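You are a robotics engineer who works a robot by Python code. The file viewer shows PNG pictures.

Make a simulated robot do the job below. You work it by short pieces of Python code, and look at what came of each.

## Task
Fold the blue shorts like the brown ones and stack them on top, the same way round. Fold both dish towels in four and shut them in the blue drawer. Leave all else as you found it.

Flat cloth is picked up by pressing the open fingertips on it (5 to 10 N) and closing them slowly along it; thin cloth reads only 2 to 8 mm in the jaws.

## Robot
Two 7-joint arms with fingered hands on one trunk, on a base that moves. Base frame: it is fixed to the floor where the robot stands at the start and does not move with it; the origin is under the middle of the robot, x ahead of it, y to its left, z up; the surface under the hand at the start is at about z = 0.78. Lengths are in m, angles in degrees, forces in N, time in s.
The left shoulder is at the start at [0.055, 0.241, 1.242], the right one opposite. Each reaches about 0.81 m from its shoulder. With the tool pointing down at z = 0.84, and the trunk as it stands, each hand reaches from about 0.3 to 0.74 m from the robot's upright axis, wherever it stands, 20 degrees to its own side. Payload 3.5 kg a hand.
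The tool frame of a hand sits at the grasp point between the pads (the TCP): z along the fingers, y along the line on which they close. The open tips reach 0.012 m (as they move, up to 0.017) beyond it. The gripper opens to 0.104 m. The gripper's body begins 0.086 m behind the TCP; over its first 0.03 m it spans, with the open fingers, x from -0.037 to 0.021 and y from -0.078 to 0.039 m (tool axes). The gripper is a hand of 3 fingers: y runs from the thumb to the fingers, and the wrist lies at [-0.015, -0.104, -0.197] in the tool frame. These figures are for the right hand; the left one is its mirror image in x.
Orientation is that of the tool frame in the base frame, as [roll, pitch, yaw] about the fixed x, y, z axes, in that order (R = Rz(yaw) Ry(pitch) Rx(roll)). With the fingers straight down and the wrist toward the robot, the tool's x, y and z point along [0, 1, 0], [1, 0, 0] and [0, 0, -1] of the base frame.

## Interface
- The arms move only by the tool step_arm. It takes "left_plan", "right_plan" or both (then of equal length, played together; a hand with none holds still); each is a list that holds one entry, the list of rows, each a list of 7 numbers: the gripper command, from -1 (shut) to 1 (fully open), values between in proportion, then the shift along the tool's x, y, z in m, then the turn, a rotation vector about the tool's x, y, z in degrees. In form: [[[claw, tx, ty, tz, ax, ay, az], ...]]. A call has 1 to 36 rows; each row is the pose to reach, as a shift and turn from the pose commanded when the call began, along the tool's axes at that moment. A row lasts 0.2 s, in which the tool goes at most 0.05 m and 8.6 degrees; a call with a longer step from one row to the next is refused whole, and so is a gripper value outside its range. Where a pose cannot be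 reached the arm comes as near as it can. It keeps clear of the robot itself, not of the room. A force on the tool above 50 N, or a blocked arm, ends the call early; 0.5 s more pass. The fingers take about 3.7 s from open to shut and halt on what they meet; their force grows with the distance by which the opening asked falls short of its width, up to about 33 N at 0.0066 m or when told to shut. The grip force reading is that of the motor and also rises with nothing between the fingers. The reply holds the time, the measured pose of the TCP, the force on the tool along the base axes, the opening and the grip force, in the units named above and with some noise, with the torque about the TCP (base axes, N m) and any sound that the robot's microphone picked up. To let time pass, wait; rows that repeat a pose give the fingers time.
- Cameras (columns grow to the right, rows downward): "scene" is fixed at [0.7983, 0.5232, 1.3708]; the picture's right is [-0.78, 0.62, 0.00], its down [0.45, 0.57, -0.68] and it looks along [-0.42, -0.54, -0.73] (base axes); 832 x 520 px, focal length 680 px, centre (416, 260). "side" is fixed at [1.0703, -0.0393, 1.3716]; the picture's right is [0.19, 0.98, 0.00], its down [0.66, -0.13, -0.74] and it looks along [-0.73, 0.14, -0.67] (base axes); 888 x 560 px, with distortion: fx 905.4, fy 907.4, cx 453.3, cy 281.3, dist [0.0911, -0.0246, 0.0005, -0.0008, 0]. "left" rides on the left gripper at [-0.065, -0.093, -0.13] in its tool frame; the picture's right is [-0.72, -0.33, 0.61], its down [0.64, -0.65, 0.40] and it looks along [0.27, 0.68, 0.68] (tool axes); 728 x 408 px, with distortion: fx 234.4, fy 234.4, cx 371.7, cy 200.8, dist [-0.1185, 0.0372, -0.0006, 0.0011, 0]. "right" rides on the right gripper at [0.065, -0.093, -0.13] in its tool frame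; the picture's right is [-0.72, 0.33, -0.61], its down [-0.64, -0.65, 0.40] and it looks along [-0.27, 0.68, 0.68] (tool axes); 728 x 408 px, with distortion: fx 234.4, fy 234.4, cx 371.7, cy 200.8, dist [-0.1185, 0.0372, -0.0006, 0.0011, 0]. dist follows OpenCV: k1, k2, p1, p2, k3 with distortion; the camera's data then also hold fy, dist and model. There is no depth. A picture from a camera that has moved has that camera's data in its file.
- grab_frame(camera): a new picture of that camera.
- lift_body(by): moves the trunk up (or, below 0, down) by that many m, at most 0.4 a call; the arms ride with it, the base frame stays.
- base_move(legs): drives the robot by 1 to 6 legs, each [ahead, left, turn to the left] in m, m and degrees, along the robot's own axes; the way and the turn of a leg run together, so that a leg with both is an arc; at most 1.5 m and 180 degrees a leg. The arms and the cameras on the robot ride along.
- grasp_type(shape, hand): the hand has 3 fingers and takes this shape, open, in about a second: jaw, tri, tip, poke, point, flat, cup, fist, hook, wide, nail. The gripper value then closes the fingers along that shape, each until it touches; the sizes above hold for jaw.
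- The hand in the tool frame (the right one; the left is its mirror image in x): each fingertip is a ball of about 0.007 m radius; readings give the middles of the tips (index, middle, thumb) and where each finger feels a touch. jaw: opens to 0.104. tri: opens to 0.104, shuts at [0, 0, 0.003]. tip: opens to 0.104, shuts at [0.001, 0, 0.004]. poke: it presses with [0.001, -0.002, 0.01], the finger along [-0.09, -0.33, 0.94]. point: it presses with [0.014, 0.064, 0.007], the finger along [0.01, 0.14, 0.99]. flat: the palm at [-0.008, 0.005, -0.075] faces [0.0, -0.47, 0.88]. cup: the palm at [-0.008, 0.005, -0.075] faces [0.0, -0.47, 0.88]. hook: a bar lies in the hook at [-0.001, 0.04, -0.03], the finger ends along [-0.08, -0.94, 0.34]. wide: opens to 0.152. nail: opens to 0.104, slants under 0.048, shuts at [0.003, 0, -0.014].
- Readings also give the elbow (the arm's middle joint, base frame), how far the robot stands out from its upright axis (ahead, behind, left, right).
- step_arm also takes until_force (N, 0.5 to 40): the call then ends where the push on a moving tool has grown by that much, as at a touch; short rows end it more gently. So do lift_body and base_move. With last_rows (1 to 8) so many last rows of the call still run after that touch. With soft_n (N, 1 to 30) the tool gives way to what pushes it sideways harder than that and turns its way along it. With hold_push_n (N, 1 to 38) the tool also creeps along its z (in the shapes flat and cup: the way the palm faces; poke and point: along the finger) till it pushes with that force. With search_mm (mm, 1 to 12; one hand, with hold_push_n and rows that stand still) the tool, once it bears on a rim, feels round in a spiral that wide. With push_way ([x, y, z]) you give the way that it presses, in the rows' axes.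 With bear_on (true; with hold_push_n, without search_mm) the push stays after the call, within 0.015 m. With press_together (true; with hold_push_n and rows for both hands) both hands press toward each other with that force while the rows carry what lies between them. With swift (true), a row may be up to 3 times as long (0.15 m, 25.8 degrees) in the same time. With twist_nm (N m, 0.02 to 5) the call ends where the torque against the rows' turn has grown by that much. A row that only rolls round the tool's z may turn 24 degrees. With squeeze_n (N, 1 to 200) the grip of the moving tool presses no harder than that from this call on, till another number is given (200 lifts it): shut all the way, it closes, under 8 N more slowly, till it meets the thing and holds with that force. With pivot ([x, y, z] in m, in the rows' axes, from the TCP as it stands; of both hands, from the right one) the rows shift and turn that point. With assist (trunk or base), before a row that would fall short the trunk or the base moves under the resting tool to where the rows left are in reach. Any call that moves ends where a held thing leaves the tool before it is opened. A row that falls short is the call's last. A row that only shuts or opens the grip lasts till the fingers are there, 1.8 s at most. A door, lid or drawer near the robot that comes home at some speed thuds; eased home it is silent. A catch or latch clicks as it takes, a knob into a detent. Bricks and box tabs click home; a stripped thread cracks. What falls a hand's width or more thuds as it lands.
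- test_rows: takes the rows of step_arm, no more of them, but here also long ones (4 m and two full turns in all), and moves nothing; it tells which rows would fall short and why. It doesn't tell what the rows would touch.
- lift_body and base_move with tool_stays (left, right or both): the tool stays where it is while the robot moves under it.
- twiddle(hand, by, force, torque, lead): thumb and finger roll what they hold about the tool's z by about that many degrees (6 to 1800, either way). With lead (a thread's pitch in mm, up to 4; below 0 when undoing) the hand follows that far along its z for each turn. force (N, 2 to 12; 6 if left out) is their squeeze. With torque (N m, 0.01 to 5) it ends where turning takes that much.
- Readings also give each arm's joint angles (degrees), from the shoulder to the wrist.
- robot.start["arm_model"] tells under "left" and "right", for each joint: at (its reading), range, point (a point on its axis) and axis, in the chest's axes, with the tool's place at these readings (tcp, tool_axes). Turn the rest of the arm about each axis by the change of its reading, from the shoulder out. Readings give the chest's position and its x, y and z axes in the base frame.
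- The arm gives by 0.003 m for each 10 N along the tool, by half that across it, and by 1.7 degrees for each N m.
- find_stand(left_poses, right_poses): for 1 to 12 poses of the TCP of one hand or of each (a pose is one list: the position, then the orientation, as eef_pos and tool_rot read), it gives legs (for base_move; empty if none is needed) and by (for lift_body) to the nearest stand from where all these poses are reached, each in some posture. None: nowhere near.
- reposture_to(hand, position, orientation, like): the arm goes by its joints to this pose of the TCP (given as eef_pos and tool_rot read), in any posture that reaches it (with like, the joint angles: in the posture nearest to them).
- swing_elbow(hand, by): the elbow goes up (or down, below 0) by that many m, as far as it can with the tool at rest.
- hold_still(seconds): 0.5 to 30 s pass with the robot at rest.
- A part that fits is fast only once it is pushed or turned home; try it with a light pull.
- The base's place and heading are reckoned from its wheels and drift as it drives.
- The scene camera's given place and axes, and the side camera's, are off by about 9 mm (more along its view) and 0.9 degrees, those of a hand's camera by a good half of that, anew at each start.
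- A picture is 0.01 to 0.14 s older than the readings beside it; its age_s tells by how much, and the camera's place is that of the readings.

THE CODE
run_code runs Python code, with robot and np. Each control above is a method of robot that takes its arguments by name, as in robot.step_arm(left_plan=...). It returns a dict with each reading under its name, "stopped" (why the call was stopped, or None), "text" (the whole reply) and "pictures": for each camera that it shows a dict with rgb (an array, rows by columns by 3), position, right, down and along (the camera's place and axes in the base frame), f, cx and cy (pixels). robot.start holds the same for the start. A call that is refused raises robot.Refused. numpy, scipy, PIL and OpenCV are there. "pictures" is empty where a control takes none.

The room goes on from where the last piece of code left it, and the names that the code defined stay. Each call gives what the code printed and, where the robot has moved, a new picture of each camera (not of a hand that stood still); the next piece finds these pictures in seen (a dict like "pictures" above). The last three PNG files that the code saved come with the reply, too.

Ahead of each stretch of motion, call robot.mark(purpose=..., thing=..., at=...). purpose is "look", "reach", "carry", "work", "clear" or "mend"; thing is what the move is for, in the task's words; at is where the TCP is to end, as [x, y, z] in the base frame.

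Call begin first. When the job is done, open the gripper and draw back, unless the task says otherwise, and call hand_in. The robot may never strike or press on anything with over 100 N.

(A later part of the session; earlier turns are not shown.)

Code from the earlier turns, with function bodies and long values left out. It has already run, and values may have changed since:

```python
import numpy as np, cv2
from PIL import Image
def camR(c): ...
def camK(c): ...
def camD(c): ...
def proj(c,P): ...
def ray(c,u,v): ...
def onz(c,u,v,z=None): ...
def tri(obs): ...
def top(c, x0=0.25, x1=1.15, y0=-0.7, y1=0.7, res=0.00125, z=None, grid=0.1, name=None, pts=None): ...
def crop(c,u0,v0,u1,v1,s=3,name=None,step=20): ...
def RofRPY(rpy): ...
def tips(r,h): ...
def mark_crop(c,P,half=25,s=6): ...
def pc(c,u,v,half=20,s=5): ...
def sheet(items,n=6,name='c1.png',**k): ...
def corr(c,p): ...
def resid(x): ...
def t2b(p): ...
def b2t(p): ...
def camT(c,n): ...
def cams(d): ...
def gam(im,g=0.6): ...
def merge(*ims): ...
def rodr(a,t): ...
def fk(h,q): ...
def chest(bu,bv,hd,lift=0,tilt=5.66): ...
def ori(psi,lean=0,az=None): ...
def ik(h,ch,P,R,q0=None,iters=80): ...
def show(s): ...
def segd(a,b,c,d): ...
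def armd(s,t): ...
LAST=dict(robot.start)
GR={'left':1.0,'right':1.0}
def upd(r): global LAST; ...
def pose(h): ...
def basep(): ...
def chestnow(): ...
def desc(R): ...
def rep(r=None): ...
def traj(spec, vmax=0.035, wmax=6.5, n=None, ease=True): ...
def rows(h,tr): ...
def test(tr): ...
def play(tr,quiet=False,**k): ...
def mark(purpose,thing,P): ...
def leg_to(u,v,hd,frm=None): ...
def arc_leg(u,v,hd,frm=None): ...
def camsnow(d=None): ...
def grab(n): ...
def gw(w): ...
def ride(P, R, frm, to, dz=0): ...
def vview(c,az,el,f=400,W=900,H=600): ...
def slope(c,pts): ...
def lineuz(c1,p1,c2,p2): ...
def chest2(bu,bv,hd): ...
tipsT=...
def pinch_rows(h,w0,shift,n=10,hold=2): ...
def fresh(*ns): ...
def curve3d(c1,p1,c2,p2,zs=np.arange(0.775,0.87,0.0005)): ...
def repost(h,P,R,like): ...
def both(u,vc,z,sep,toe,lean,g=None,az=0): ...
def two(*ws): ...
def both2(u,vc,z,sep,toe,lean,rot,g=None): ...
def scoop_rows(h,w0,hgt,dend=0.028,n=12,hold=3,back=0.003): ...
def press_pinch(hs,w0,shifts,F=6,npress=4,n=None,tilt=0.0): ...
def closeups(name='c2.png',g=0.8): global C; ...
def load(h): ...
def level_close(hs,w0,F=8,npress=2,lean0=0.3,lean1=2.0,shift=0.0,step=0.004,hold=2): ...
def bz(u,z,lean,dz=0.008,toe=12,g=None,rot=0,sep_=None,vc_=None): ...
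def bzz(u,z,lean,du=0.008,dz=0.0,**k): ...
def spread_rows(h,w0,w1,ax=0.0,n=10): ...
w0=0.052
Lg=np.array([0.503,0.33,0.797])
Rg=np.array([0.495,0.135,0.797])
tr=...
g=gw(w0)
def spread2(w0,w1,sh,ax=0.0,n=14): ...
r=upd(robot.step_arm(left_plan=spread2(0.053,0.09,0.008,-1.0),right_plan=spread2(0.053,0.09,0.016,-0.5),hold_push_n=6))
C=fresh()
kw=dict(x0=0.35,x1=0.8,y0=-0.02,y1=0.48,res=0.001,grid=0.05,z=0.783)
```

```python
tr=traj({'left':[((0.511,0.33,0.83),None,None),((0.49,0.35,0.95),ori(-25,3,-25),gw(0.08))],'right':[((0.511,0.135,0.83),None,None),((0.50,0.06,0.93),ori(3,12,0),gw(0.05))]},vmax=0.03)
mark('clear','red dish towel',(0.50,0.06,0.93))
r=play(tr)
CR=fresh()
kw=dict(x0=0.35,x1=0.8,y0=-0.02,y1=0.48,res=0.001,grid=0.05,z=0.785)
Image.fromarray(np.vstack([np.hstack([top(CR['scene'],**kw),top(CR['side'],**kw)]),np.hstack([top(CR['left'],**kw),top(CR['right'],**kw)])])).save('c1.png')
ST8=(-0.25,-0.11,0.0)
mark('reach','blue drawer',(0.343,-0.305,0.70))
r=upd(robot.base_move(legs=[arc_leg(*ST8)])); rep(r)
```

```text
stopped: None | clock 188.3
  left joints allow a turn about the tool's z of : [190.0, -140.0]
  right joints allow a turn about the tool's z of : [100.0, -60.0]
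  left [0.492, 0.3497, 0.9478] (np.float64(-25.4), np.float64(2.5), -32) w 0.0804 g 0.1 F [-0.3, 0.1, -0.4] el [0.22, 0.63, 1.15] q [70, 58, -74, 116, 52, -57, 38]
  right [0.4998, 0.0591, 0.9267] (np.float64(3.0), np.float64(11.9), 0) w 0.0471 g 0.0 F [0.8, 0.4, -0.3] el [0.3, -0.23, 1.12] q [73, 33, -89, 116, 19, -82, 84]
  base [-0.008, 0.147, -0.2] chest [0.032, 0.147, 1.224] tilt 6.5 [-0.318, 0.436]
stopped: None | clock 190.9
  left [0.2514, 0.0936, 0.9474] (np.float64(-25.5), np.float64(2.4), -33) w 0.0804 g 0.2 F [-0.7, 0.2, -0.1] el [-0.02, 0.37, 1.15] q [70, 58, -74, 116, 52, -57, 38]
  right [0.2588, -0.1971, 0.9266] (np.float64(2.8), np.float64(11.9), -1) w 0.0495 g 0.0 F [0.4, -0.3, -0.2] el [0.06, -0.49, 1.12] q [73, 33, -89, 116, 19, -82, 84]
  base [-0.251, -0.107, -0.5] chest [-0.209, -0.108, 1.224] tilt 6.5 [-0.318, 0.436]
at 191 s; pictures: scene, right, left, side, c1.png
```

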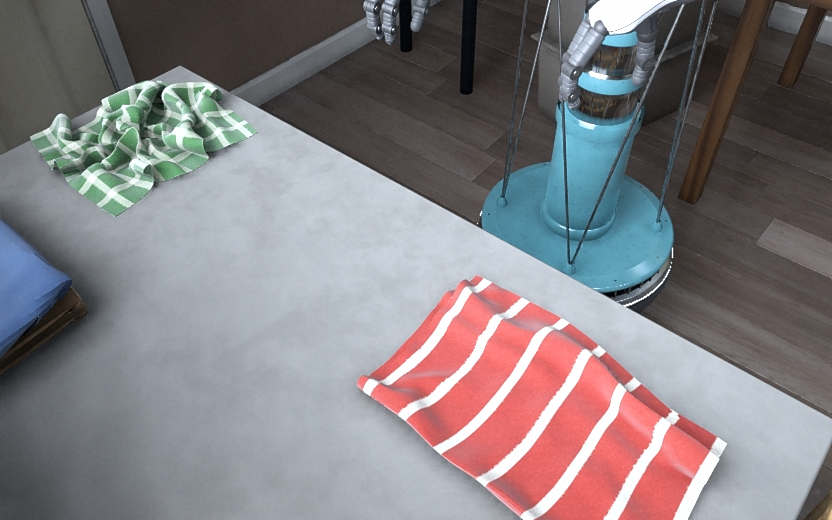

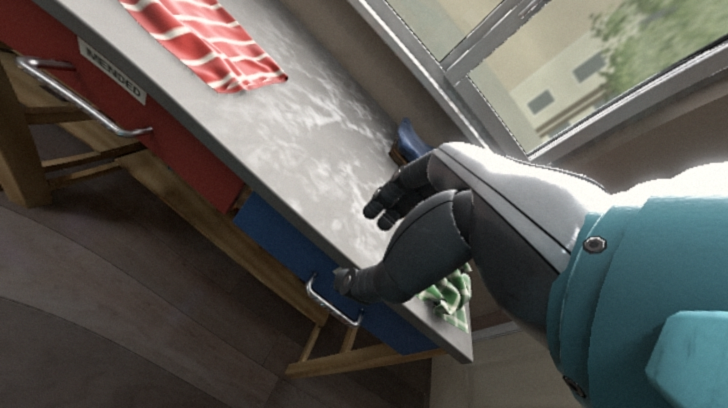

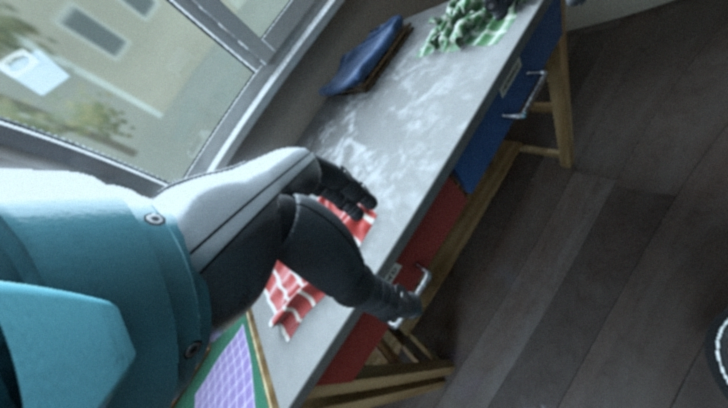

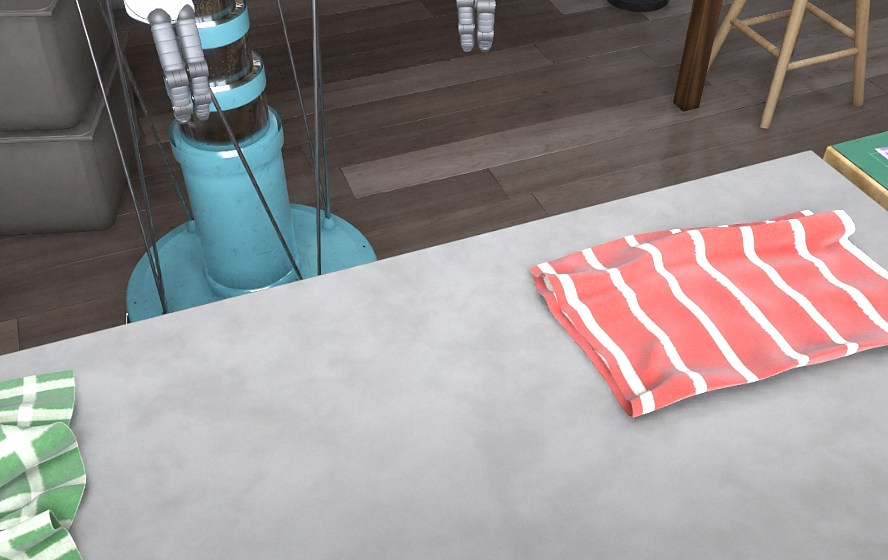

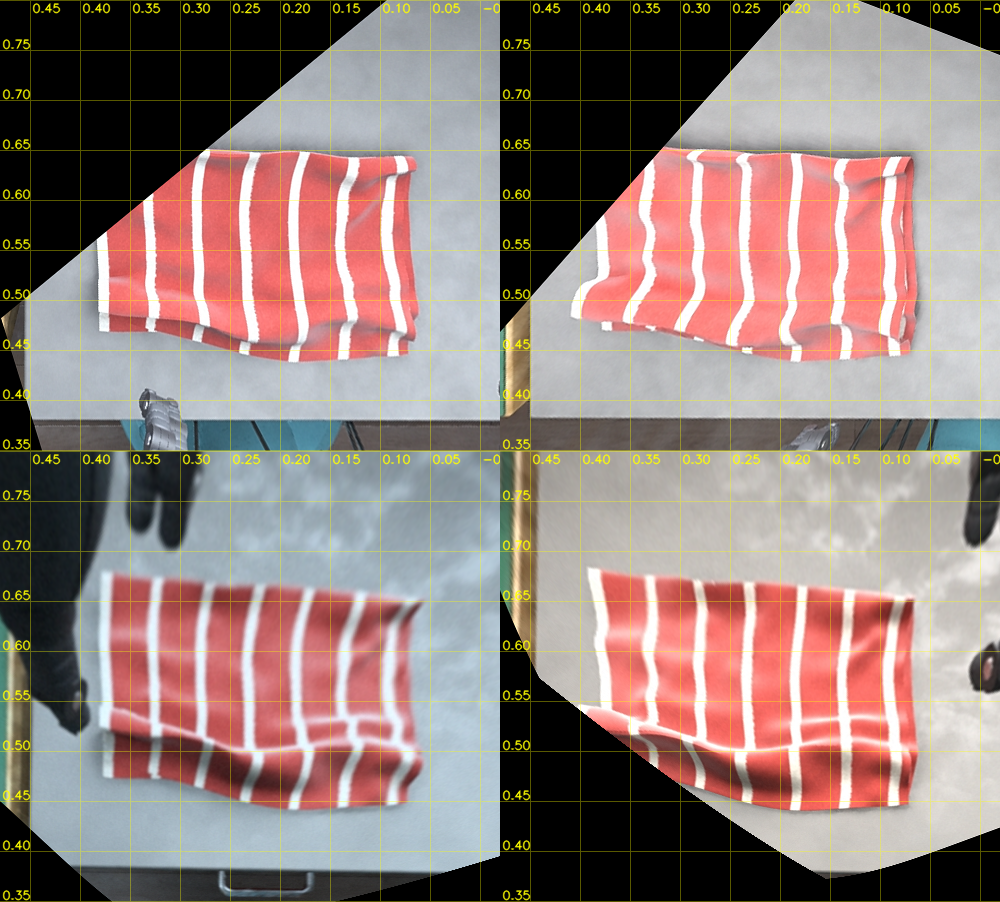

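```python
C=fresh(); C8=C
Image.fromarray(gam(np.hstack([crop(C['left'],440,10,590,200,s=4),crop(C['right'],220,180,450,370,s=4)]),0.55)).save('c1.png')
def front(c,u,y0=-0.62,y1=0.0,z0=0.58,z1=0.80,res=0.0006,grid=0.05):
    ys=np.arange(y1,y0,-res); zs=np.arange(z1,z0,-res); Z,Y=np.meshgrid(zs,ys,indexing='ij')
    uv=proj(c,np.stack([np.full(Z.size,u),Y.ravel(),Z.ravel()],1)).astype(np.float32)
    im=gam(cv2.remap(c['rgb'],uv[:,0].reshape(Z.shape),uv[:,1].reshape(Z.shape),cv2.INTER_CUBIC),0.55).copy()
    for z in np.arange(np.ceil(z0/grid)*grid,z1,grid):
        r_=int((z1-z)/res); cv2.line(im,(0,r_),(im.shape[1],r_),(200,200,0),1); cv2.putText(im,'%.2f'%z,(2,r_-2),0,0.4,(255,255,0),1)
    for y in np.arange(np.ceil(y0/grid)*grid,y1,grid):
        r_=int((y1-y)/res); cv2.line(im,(r_,0),(r_,im.shape[0]),(200,200,0),1); cv2.putText(im,'%.2f'%y,(r_+2,12),0,0.4,(255,255,0),1)
    return im
Image.fromarray(np.vstack([front(C['left'],0.382),front(C['right'],0.382)])).save('c2.png')
print(tri([(C['left'],505,116),(C['right'],316,274)]),tri([(C['left'],529,73),(C['right'],361,310)]))
print(tri([(C['left'],523,117),(C['right'],308,290)]),tri([(C['left'],544,73),(C['right'],355,325)]))
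print('edge',[onz(C['right'],*p).round(3) for p in [(130,12),(250,176),(471,360)]],[onz(C['left'],*p).round(3) for p in [(540,2),(450,160),(300,385)]])
```

```text
(array([ 0.38273758, -0.25509949,  0.67624887]), [0.0015771389625057366, 0.0015771389625057388]) (array([ 0.37519349, -0.36707196,  0.6841517 ]), [0.0008606774330360122, 0.0008606774330359836])
(array([ 0.34691047, -0.2561582 ,  0.67492257]), [0.0024217431428319794, 0.0024217431428320024]) (array([ 0.3455827 , -0.36714947,  0.67996141]), [6.433817568230592e-05, 6.433817568223122e-05])
edge [array([0.453, 0.222, 0.78 ]), array([ 0.368, -0.07 ,  0.78 ]), array([ 0.364, -0.587,  0.78 ])] [array([ 0.369, -0.444,  0.78 ]), array([ 0.368, -0.073,  0.78 ]), array([0.391, 0.383, 0.78 ])]
at 191 s; pictures: c1.png, c2.png
```

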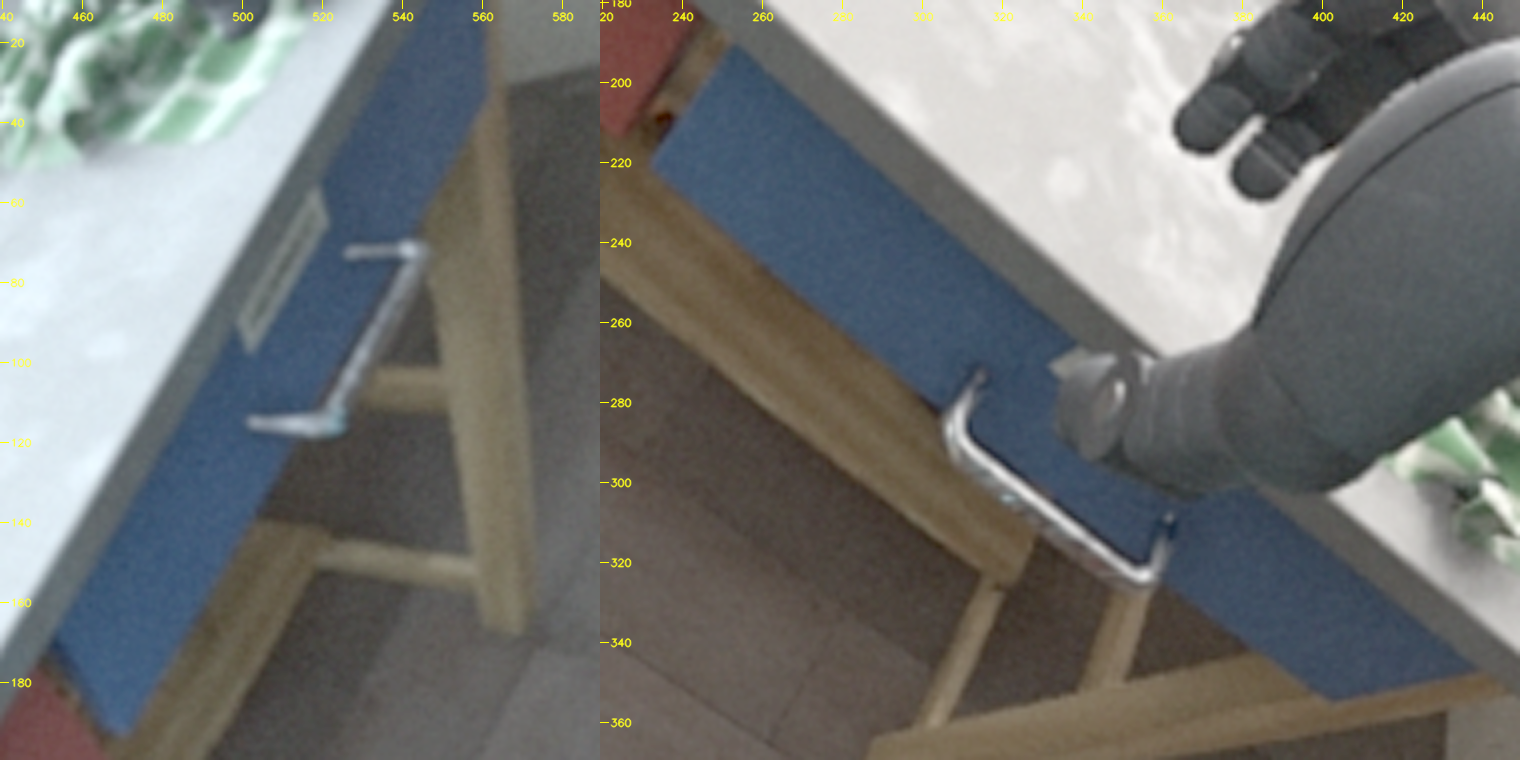

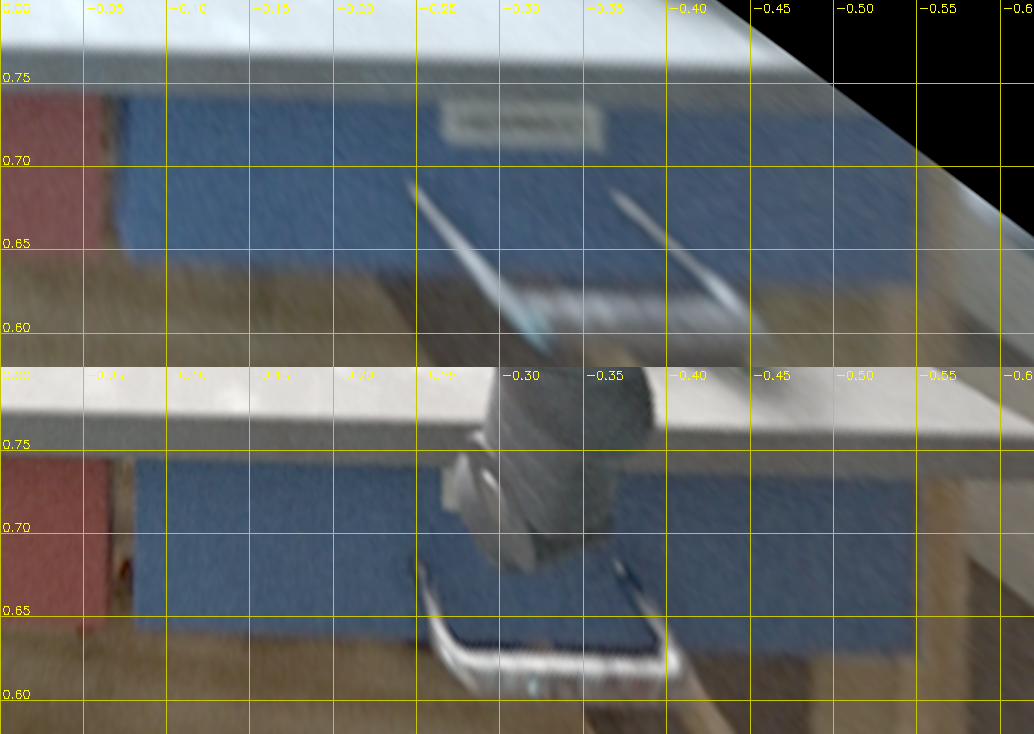

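```python
import inspect
C=fresh()
rep()
Image.fromarray(C['scene']['rgb']).save('a.png')
Image.fromarray(C['side']['rgb']).save('b.png')
Image.fromarray(cv2.resize(C['right']['rgb'],None,fx=1.8,fy=1.8,interpolation=cv2.INTER_CUBIC)).save('c.png')
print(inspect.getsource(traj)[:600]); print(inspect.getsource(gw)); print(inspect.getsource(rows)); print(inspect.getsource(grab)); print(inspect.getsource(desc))
```

```text
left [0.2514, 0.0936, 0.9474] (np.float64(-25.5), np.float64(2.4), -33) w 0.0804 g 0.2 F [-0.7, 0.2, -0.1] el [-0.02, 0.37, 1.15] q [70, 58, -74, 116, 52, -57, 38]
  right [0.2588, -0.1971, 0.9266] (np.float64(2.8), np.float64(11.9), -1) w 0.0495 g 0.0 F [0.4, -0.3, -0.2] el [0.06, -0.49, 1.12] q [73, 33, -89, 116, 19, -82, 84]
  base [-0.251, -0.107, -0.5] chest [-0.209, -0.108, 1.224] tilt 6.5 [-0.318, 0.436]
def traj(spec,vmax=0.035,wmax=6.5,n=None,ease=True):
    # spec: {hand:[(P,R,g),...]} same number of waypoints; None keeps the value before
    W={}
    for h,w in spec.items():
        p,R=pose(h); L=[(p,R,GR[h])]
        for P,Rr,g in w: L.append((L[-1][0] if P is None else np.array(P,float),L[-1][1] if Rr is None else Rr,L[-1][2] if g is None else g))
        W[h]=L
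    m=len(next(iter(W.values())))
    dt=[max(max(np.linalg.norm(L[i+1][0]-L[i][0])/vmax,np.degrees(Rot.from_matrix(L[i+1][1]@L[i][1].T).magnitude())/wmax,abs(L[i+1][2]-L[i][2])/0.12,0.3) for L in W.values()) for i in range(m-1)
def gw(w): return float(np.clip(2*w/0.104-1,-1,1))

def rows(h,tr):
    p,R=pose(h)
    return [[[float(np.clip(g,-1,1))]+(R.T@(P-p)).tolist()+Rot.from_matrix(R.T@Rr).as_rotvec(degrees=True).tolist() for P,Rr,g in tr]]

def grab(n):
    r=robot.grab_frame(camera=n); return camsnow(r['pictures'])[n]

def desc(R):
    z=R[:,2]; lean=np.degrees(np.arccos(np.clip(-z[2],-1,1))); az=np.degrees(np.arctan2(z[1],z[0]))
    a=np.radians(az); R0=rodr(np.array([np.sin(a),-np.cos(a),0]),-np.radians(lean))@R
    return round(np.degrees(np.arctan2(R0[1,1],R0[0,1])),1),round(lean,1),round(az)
at 191 s; pictures: a.png, b.png, c.png
```

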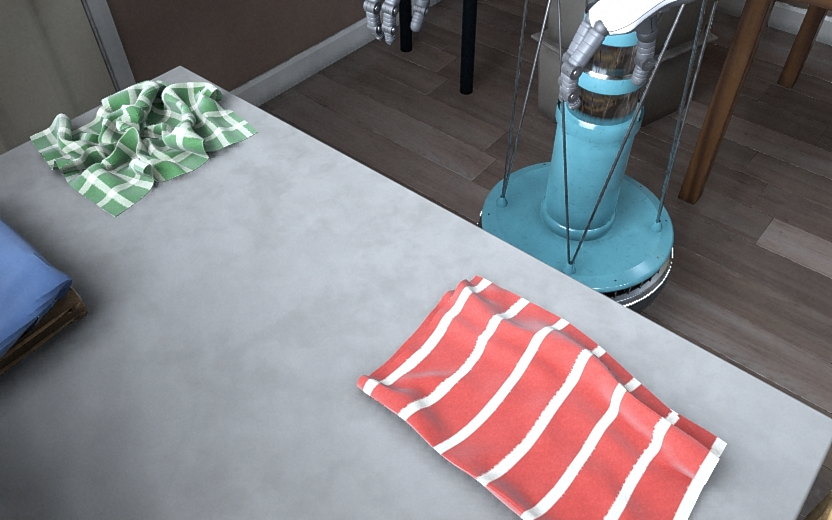

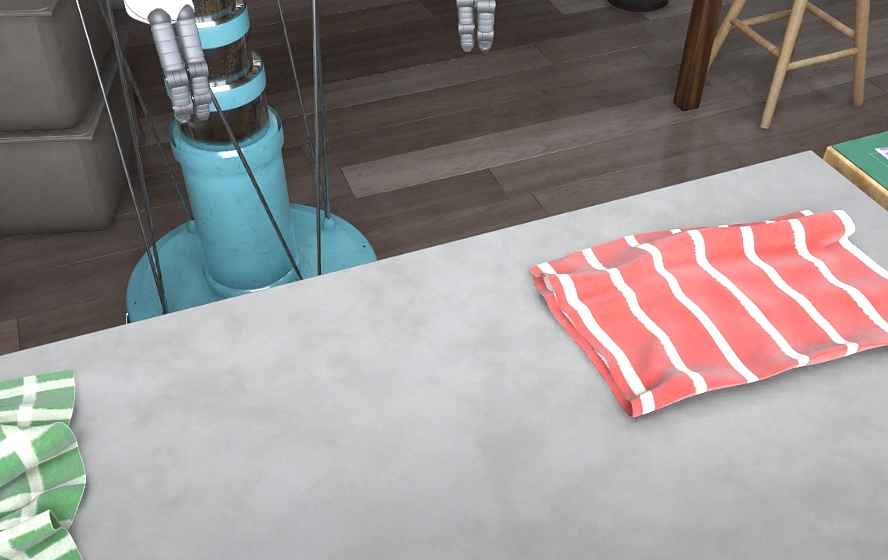

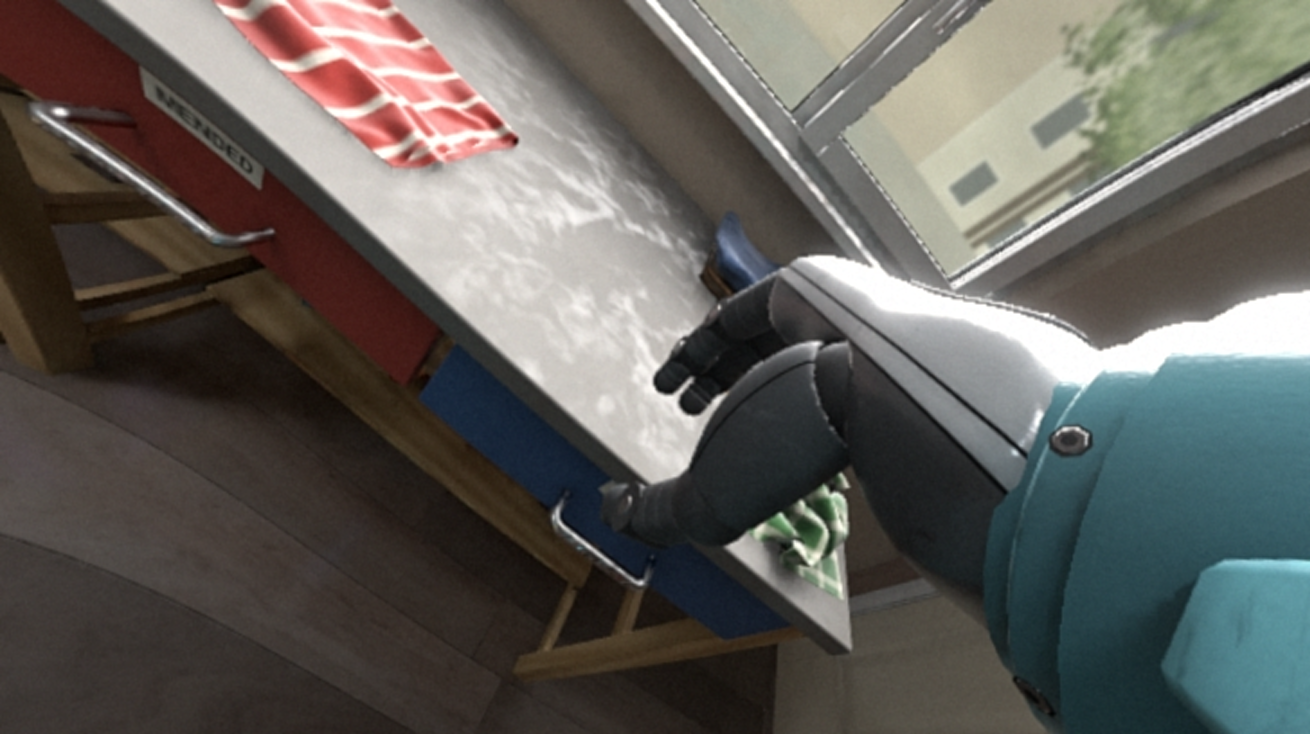

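```python
H=np.array([0.346,-0.311,0.68])
for lean in (45,55,65):
    R=ori(0,lean); z=R[:,2]
    pre=H-z*0.07
    tr=traj({'right':[((0.235,-0.27,0.80),ori(1,lean*0.7),gw(0.045)),(pre,R,gw(0.04)),(H+z*0.004,R,None),(H+z*0.004+[-0.28,0,0],R,None)]},vmax=0.042)
    print(lean); test(tr)
```

```text
45
27 rows: every row is in reach
right fingertips at the last pose, as now bent (base frame): [[0.153, -0.28, 0.697], [0.156, -0.297, 0.697], [0.109, -0.295, 0.652]]
55
28 rows: right hand would fall short: row 15, 16, 17, 18, 19, 20 (row 15: joint 7 at its end (1 is at the shoulder); short by 0.023 m and 0.0 degrees; another posture of the arm reaches the last pose; with assist the robot looks for a place from which the rows are in reach)
right fingertips at the last pose, as now bent (base frame): [[0.15, -0.281, 0.702], [0.153, -0.297, 0.702], [0.114, -0.294, 0.65]]
65
32 rows: right hand would fall short: row 17, 18, 19, 20, 21, 22, 23, 24, 25, 26, 27 (row 17: joint 7 at its end (1 is at the shoulder); short by 0.029 m and 0.0 degrees; another posture of the arm reaches the last pose; with assist the robot looks for a place from which the rows are in reach)
right fingertips at the last pose, as now bent (base frame): [[0.146, -0.281, 0.706], [0.149, -0.298, 0.706], [0.119, -0.293, 0.648]]
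at 191 s; pictures: scene, side
```

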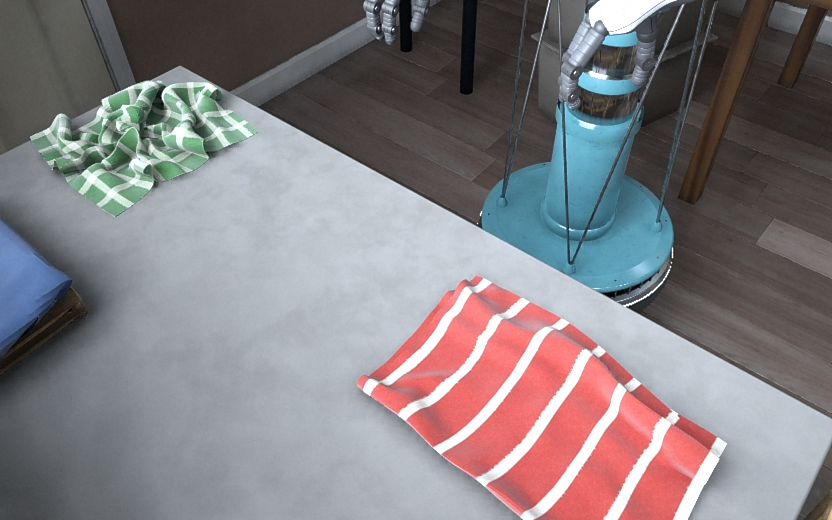

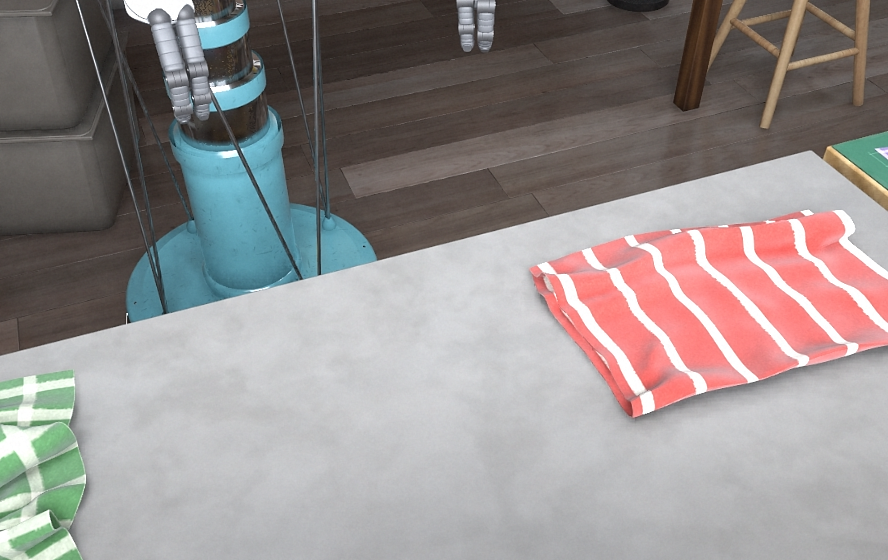

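```python
Cprev=C
R=ori(0,45); z=R[:,2]; pre=H-z*0.06
mark('reach','blue drawer handle',H)
tr=traj({'right':[((0.255,-0.275,0.80),ori(1,33),gw(0.042)),(pre,R,gw(0.032))]},vmax=0.04)
test(tr)
r=play(tr)
C=fresh('right','left')
Image.fromarray(cv2.resize(C['right']['rgb'],None,fx=1.8,fy=1.8,interpolation=cv2.INTER_CUBIC)).save('c.png')
Image.fromarray(cv2.resize(C['left']['rgb'],None,fx=1.8,fy=1.8,interpolation=cv2.INTER_CUBIC)).save('b.png')
print(proj(C['right'],np.array([[0.346,-0.256,0.678],[0.346,-0.367,0.678]])))
```

```text
8 rows: every row is in reach
right fingertips at the last pose, as now bent (base frame): [[0.383, -0.233, 0.742], [0.386, -0.25, 0.742], [0.339, -0.248, 0.698]]
stopped: None | clock 193.0
  right joints allow a turn about the tool's z of : [170.0, -120.0]
  left [0.2514, 0.0932, 0.9472] (np.float64(-25.5), np.float64(2.4), -33) w 0.0804 g 0.1 F [-0.1, -0.2, 0.1] el [-0.02, 0.37, 1.15] q [70, 58, -74, 116, 52, -57, 38]
  right [0.3028, -0.3111, 0.7222] (np.float64(0.1), np.float64(44.9), 0) w 0.0294 g 0.0 F [0.1, -0.3, -0.6] el [-0.02, -0.47, 1.0] q [45, 29, -101, 66, -56, -63, 138]
  base [-0.251, -0.108, -0.5] chest [-0.209, -0.108, 1.224] tilt 6.5 [-0.318, 0.436]
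[[278.71029078 226.0888878 ]
 [369.41771408 293.20372262]]
at 193 s; pictures: scene, right, side, c.png, b.png
```

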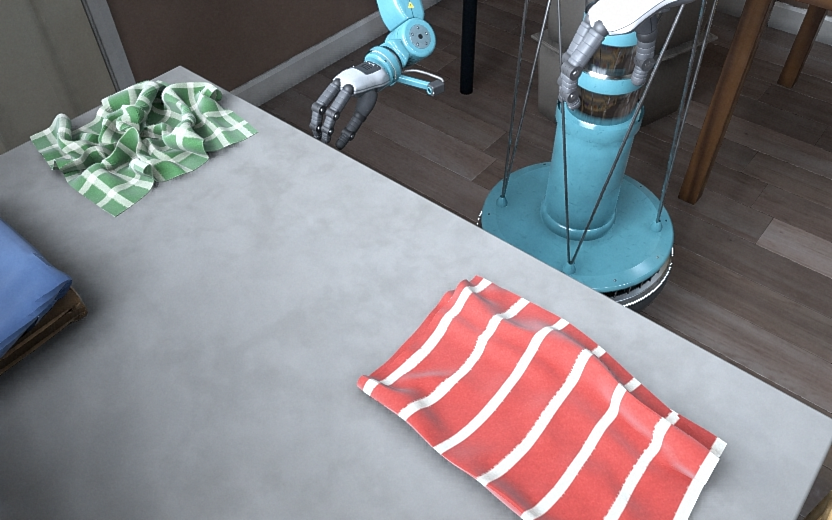

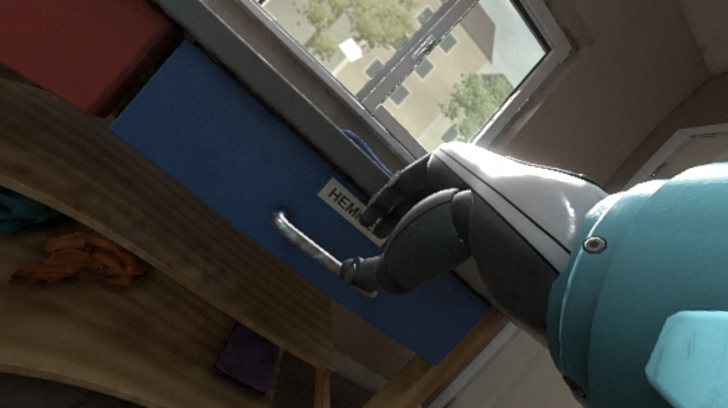

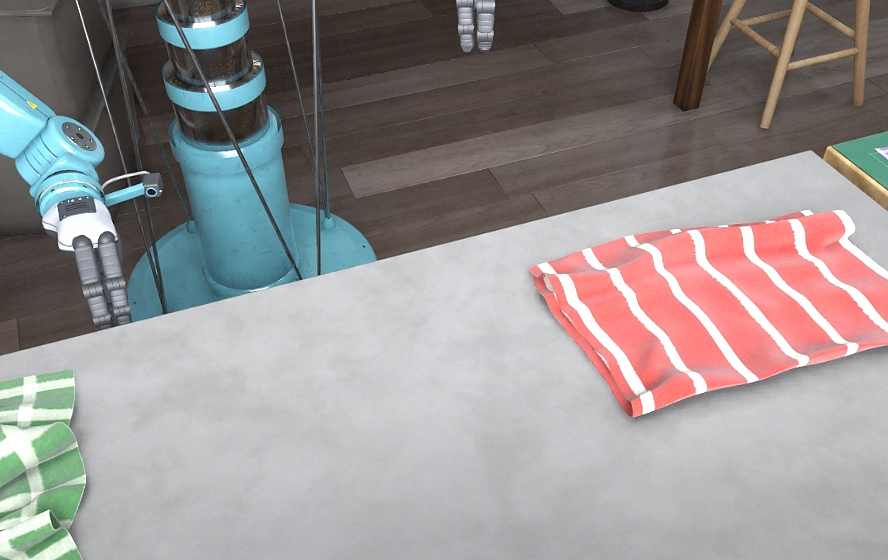

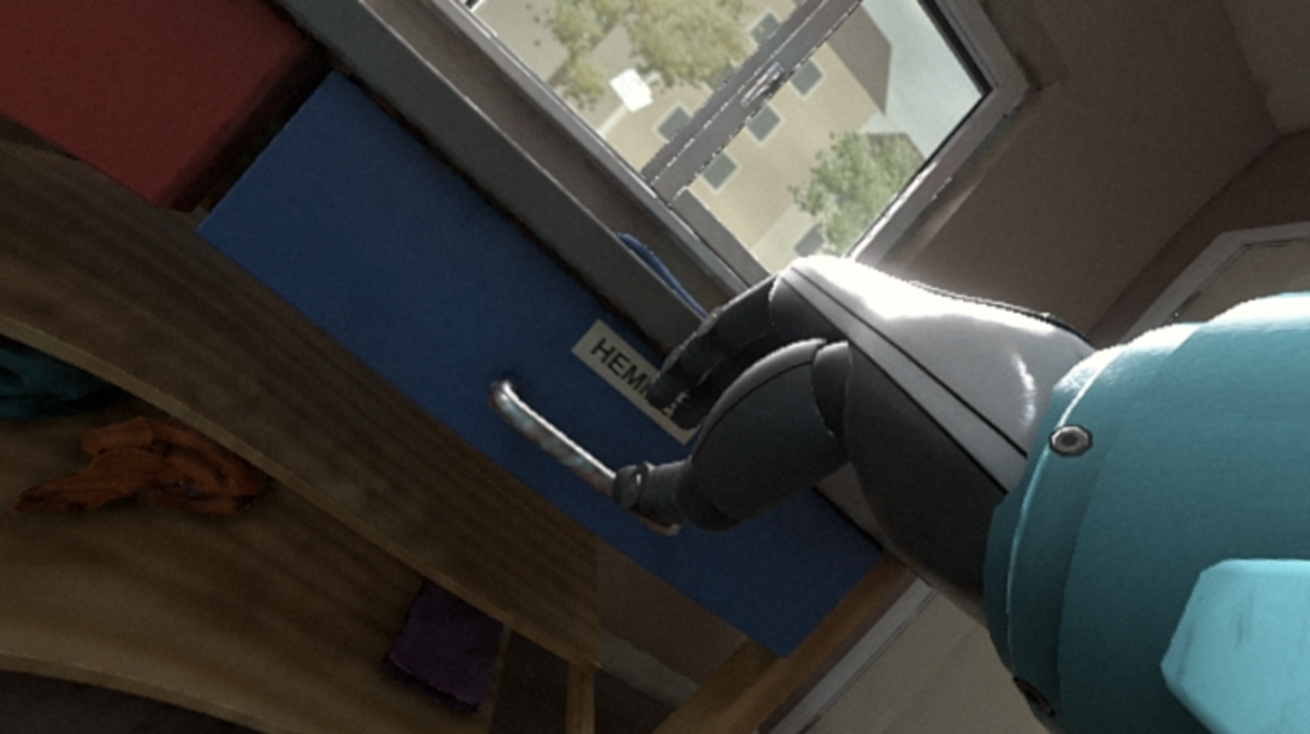

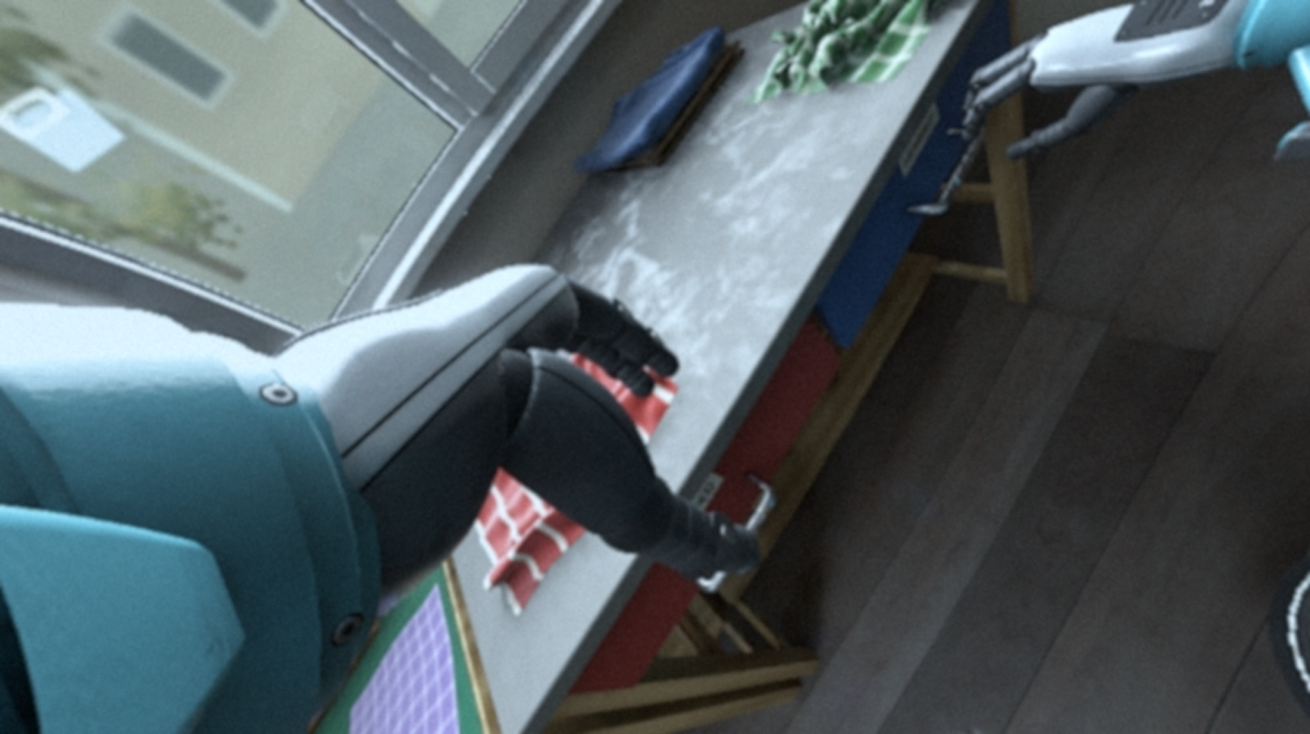

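```python
def barfit(obs):
    # line along v; obs list of (cam,u,v): 2D lines in (u,z)
    A=np.zeros((2,2));b=np.zeros(2)
    for c,u,v in obs:
        d=ray(c,u,v)[[0,2]]; d/=np.linalg.norm(d); o=np.array(c['position'])[[0,2]]
        M=np.eye(2)-np.outer(d,d); A+=M; b+=M@o
    return np.linalg.solve(A,b)
crop(gam(Cprev['right']) if False else Cprev['right'],290,255,380,340,9,'a.png',10)
crop(C['right'],255,195,395,310,7,'b.png',10)
crop(C['left'],490,50,570,135,9,'c.png',10)
```

```text
at 193 s; pictures: a.png, b.png, c.png
```

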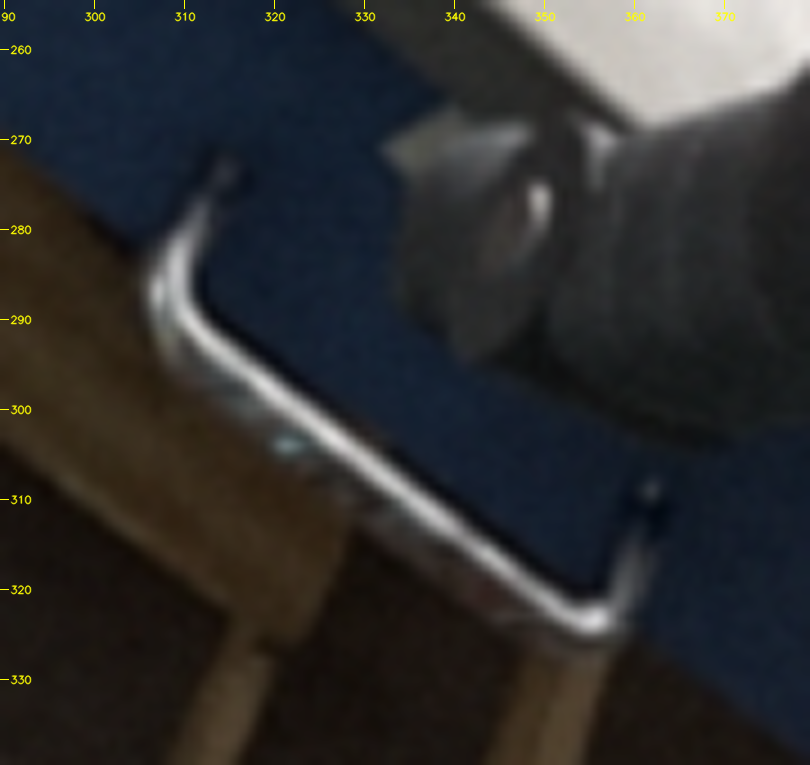

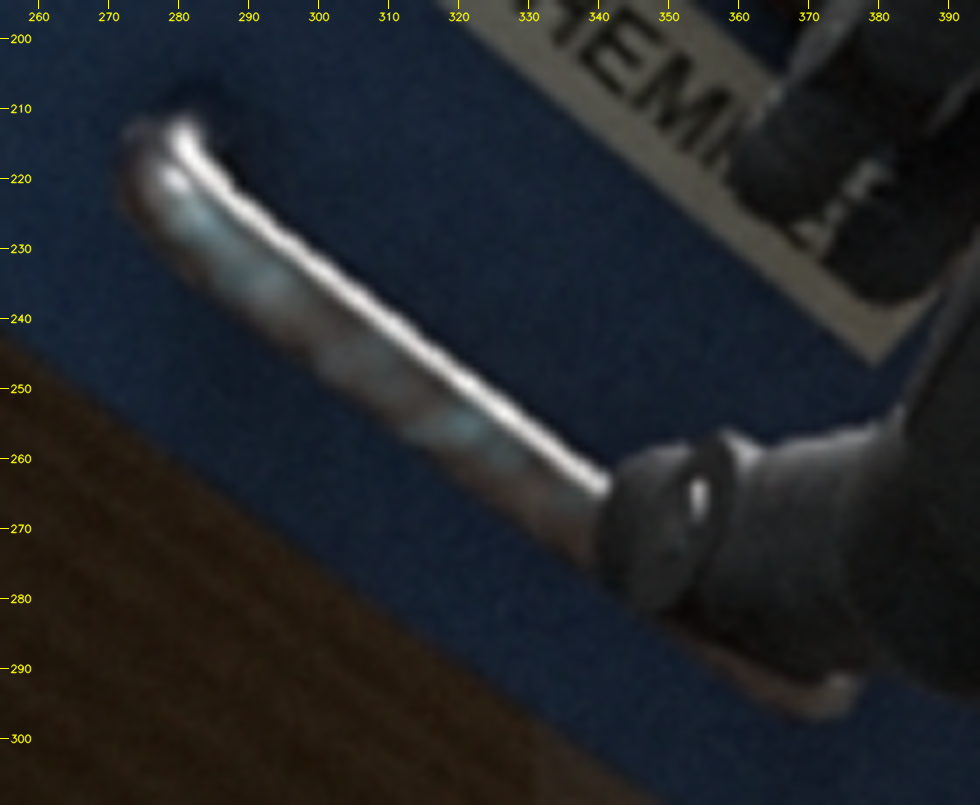

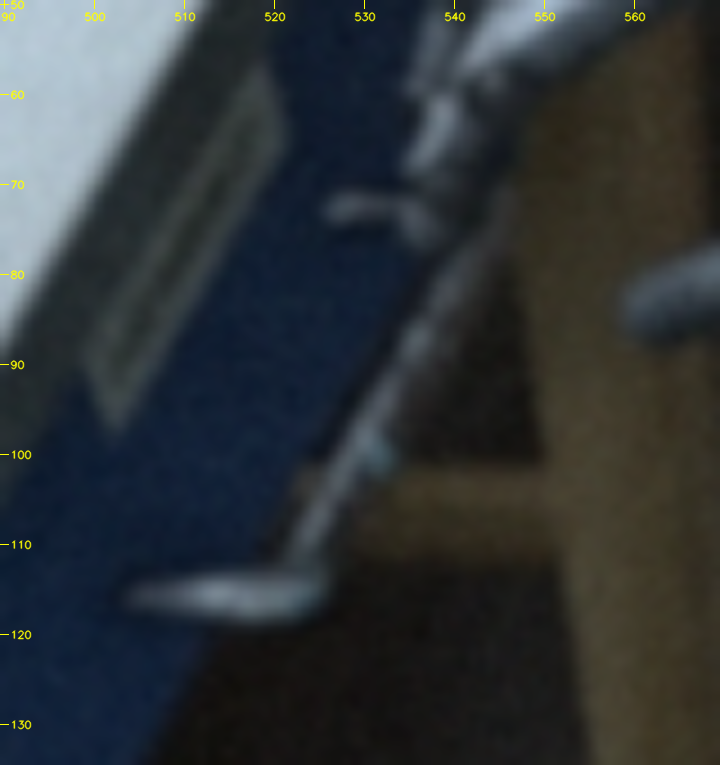

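```python
o1=[(Cprev['right'],320,299.5),(Cprev['right'],340,315)]
o2=[(C['right'],295,233.5),(C['right'],325,256.5)]
o3=[(C['left'],526,106),(C['left'],536,88)]
print(barfit(o1+o2),barfit(o2+o3),barfit(o1+o2+o3))
print(tri([(Cprev['right'],314.5,273.5),(C['right'],283,213),(C['left'],503,115.5)]))
print(tri([(Cprev['right'],362,310),(C['left'],526,72.5)]))
# drawer front corners
print('TL',tri([(Cprev['right'],456/1.8,346/1.8),(C['right'],333/1.8,72/1.8)]))
print('BL',tri([(Cprev['right'],420/1.8,398/1.8),(C['right'],198/1.8,233/1.8),(C['left'],843/1.8,348/1.8)]))
print('BR',tri([(Cprev['right'],724/1.8,638/1.8),(C['right'],782/1.8,657/1.8)]))
```

```text
[0.34367105 0.68237151] [0.34504113 0.68191616] [0.34440713 0.68209729]
(array([ 0.38260089, -0.25217255,  0.6791012 ]), [0.0009394702166309653, 0.00011004245325107404, 0.0009808063176533815])
(array([ 0.3830214 , -0.37404046,  0.67855235]), [0.0013254677692522126, 0.0013254677692522685])
TL (array([ 0.37974494, -0.08438439,  0.74515693]), [0.0008550152091153162, 0.0008550152091153485])
BL (array([ 0.39183265, -0.07954328,  0.63450264]), [0.0021580212702792317, 0.000832303757119467, 0.0017853968525839252])
BR (array([ 0.37918776, -0.54260652,  0.63432566]), [4.598862511966878e-05, 4.59886251197296e-05])
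at 193 s; pictures: none, as the robot has not moved
```

```python
H=np.array([0.3445,-0.313,0.682]); R=ori(0,45); z=R[:,2]
mark('reach','blue drawer handle',H+z*0.004)
tr=traj({'right':[(H+z*0.004,R,None)]},vmax=0.018)
r=play(tr,until_force=10)
if not r['stopped']:
    r=upd(robot.step_arm(right_plan=[[[-1,0,0,0,0,0,0]]],squeeze_n=200)); GR['right']=-1; rep(r)
    print(LAST['right_fingertips'], tipsT('right').round(4).tolist(), load('right'))
```

```text
stopped: None | clock 195.8
  right joints allow a turn about the tool's z of : [50.0, -120.0]
  left [0.2514, 0.0935, 0.9471] (np.float64(-25.5), np.float64(2.4), -33) w 0.0804 g 0.1 F [-0.4, 0.1, -0.1] el [-0.02, 0.37, 1.15] q [70, 58, -74, 116, 52, -57, 38]
  right [0.348, -0.3126, 0.6795] (np.float64(0.1), np.float64(44.9), 0) w 0.0312 g 0.1 F [0.4, -0.5, -0.6] el [-0.01, -0.38, 0.98] q [44, 11, -103, 27, -64, -53, 160]
  base [-0.251, -0.108, -0.5] chest [-0.209, -0.108, 1.224] tilt 6.5 [-0.318, 0.436]
stopped: None | clock 197.9
  left_mean force : [-0.47, -0.01, -0.08]
  right_mean force : [2.29, -0.04, -1.13]
  right_touch : [[0.0072, 0.0027, -0.0043], [-0.0123, 0.0015, -0.0013], [0.0, -0.0068, -0.0038]]
  right joints allow a turn about the tool's z of : [50.0, -120.0]
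  left [0.2524, 0.0931, 0.9467] (np.float64(-25.5), np.float64(2.4), -35) w 0.0804 g 0.0 F [-0.3, 0.1, 0.4] el [-0.02, 0.37, 1.15] q [70, 58, -74, 116, 52, -57, 38]
  right [0.3492, -0.3134, 0.6771] (np.float64(-0.3), np.float64(44.6), 0) w 0.0 g 33.0 F [8.4, 0.0, -6.0] el [-0.01, -0.37, 0.98] q [44, 10, -103, 26, -64, -52, 160]
  base [-0.251, -0.108, -0.5] chest [-0.207, -0.108, 1.224] tilt 6.6 [-0.318, 0.436]
[[0.0059, 0.004, 0.0041], [-0.0116, 0.0048, 0.0019], [-0.0002, -0.0099, 0.003]] [[0.355, -0.3075, 0.677], [0.3539, -0.325, 0.6791], [0.3443, -0.3136, 0.668]] ([0.0, 1.7, 10.2], [-0.088, 0.088, 0.031], 'cop y -0.009 x -0.009')
at 198 s; pictures: scene, right, side
```

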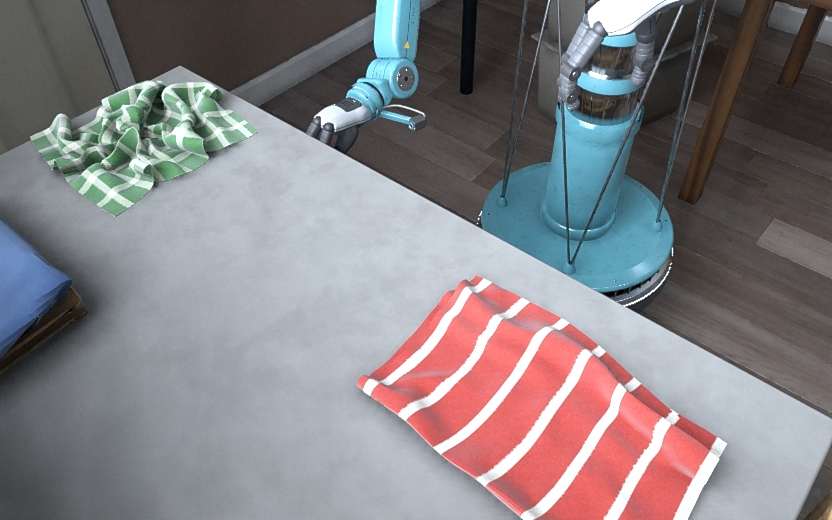

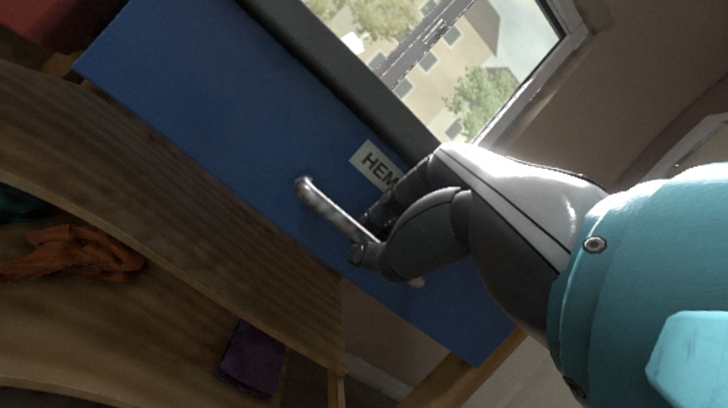

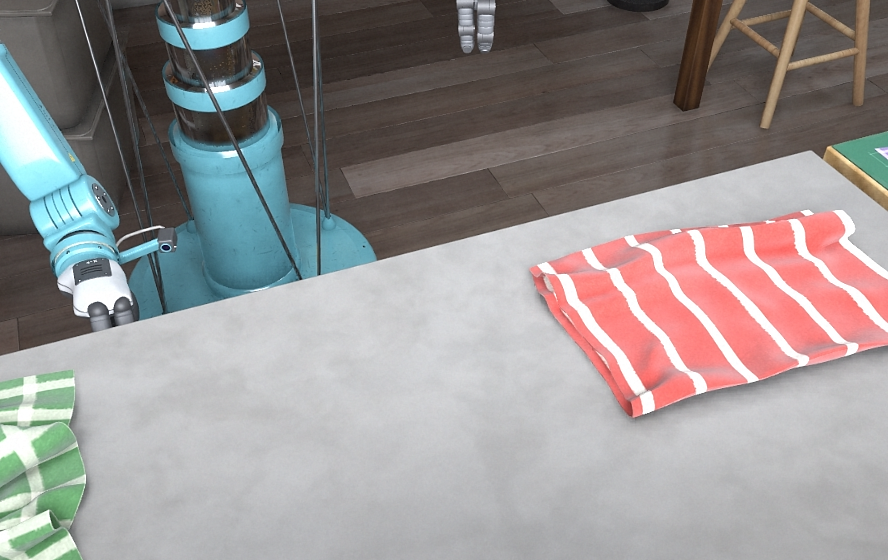

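```python
p,R=pose('right'); P0h=p.copy()
mark('work','blue drawer',p+[-0.27,0,0])
tr=traj({'right':[(p+[-0.17,0,0.001],None,None)]},vmax=0.022)
r=play(tr,soft_n=8)
print(load('right'))
```

```text
stopped: None | clock 200.2
  right_touch : [[0.006, 0.0049, -0.0039], [-0.0134, 0.0026, -0.0017], [0.0001, -0.0056, -0.0054]]
  right joints allow a turn about the tool's z of : [140.0, -130.0]
  left [0.2526, 0.0935, 0.9463] (np.float64(-25.5), np.float64(2.3), -35) w 0.0804 g 0.1 F [-0.8, 0.2, 0.3] el [-0.02, 0.37, 1.15] q [70, 58, -74, 116, 52, -57, 38]
  right [0.183, -0.3106, 0.6755] (np.float64(-0.1), np.float64(44.7), 0) w 0.0 g 32.9 F [12.4, 5.3, -6.8] el [-0.08, -0.48, 0.97] q [31, 31, -100, 71, -66, -75, 139]
  base [-0.251, -0.108, -0.5] chest [-0.207, -0.108, 1.224] tilt 6.6 [-0.318, 0.436]
([5.3, 4.0, 13.6], [-0.035, 0.109, -0.005], 'cop y -0.003 x -0.008')
at 200 s; pictures: scene, right, side
```

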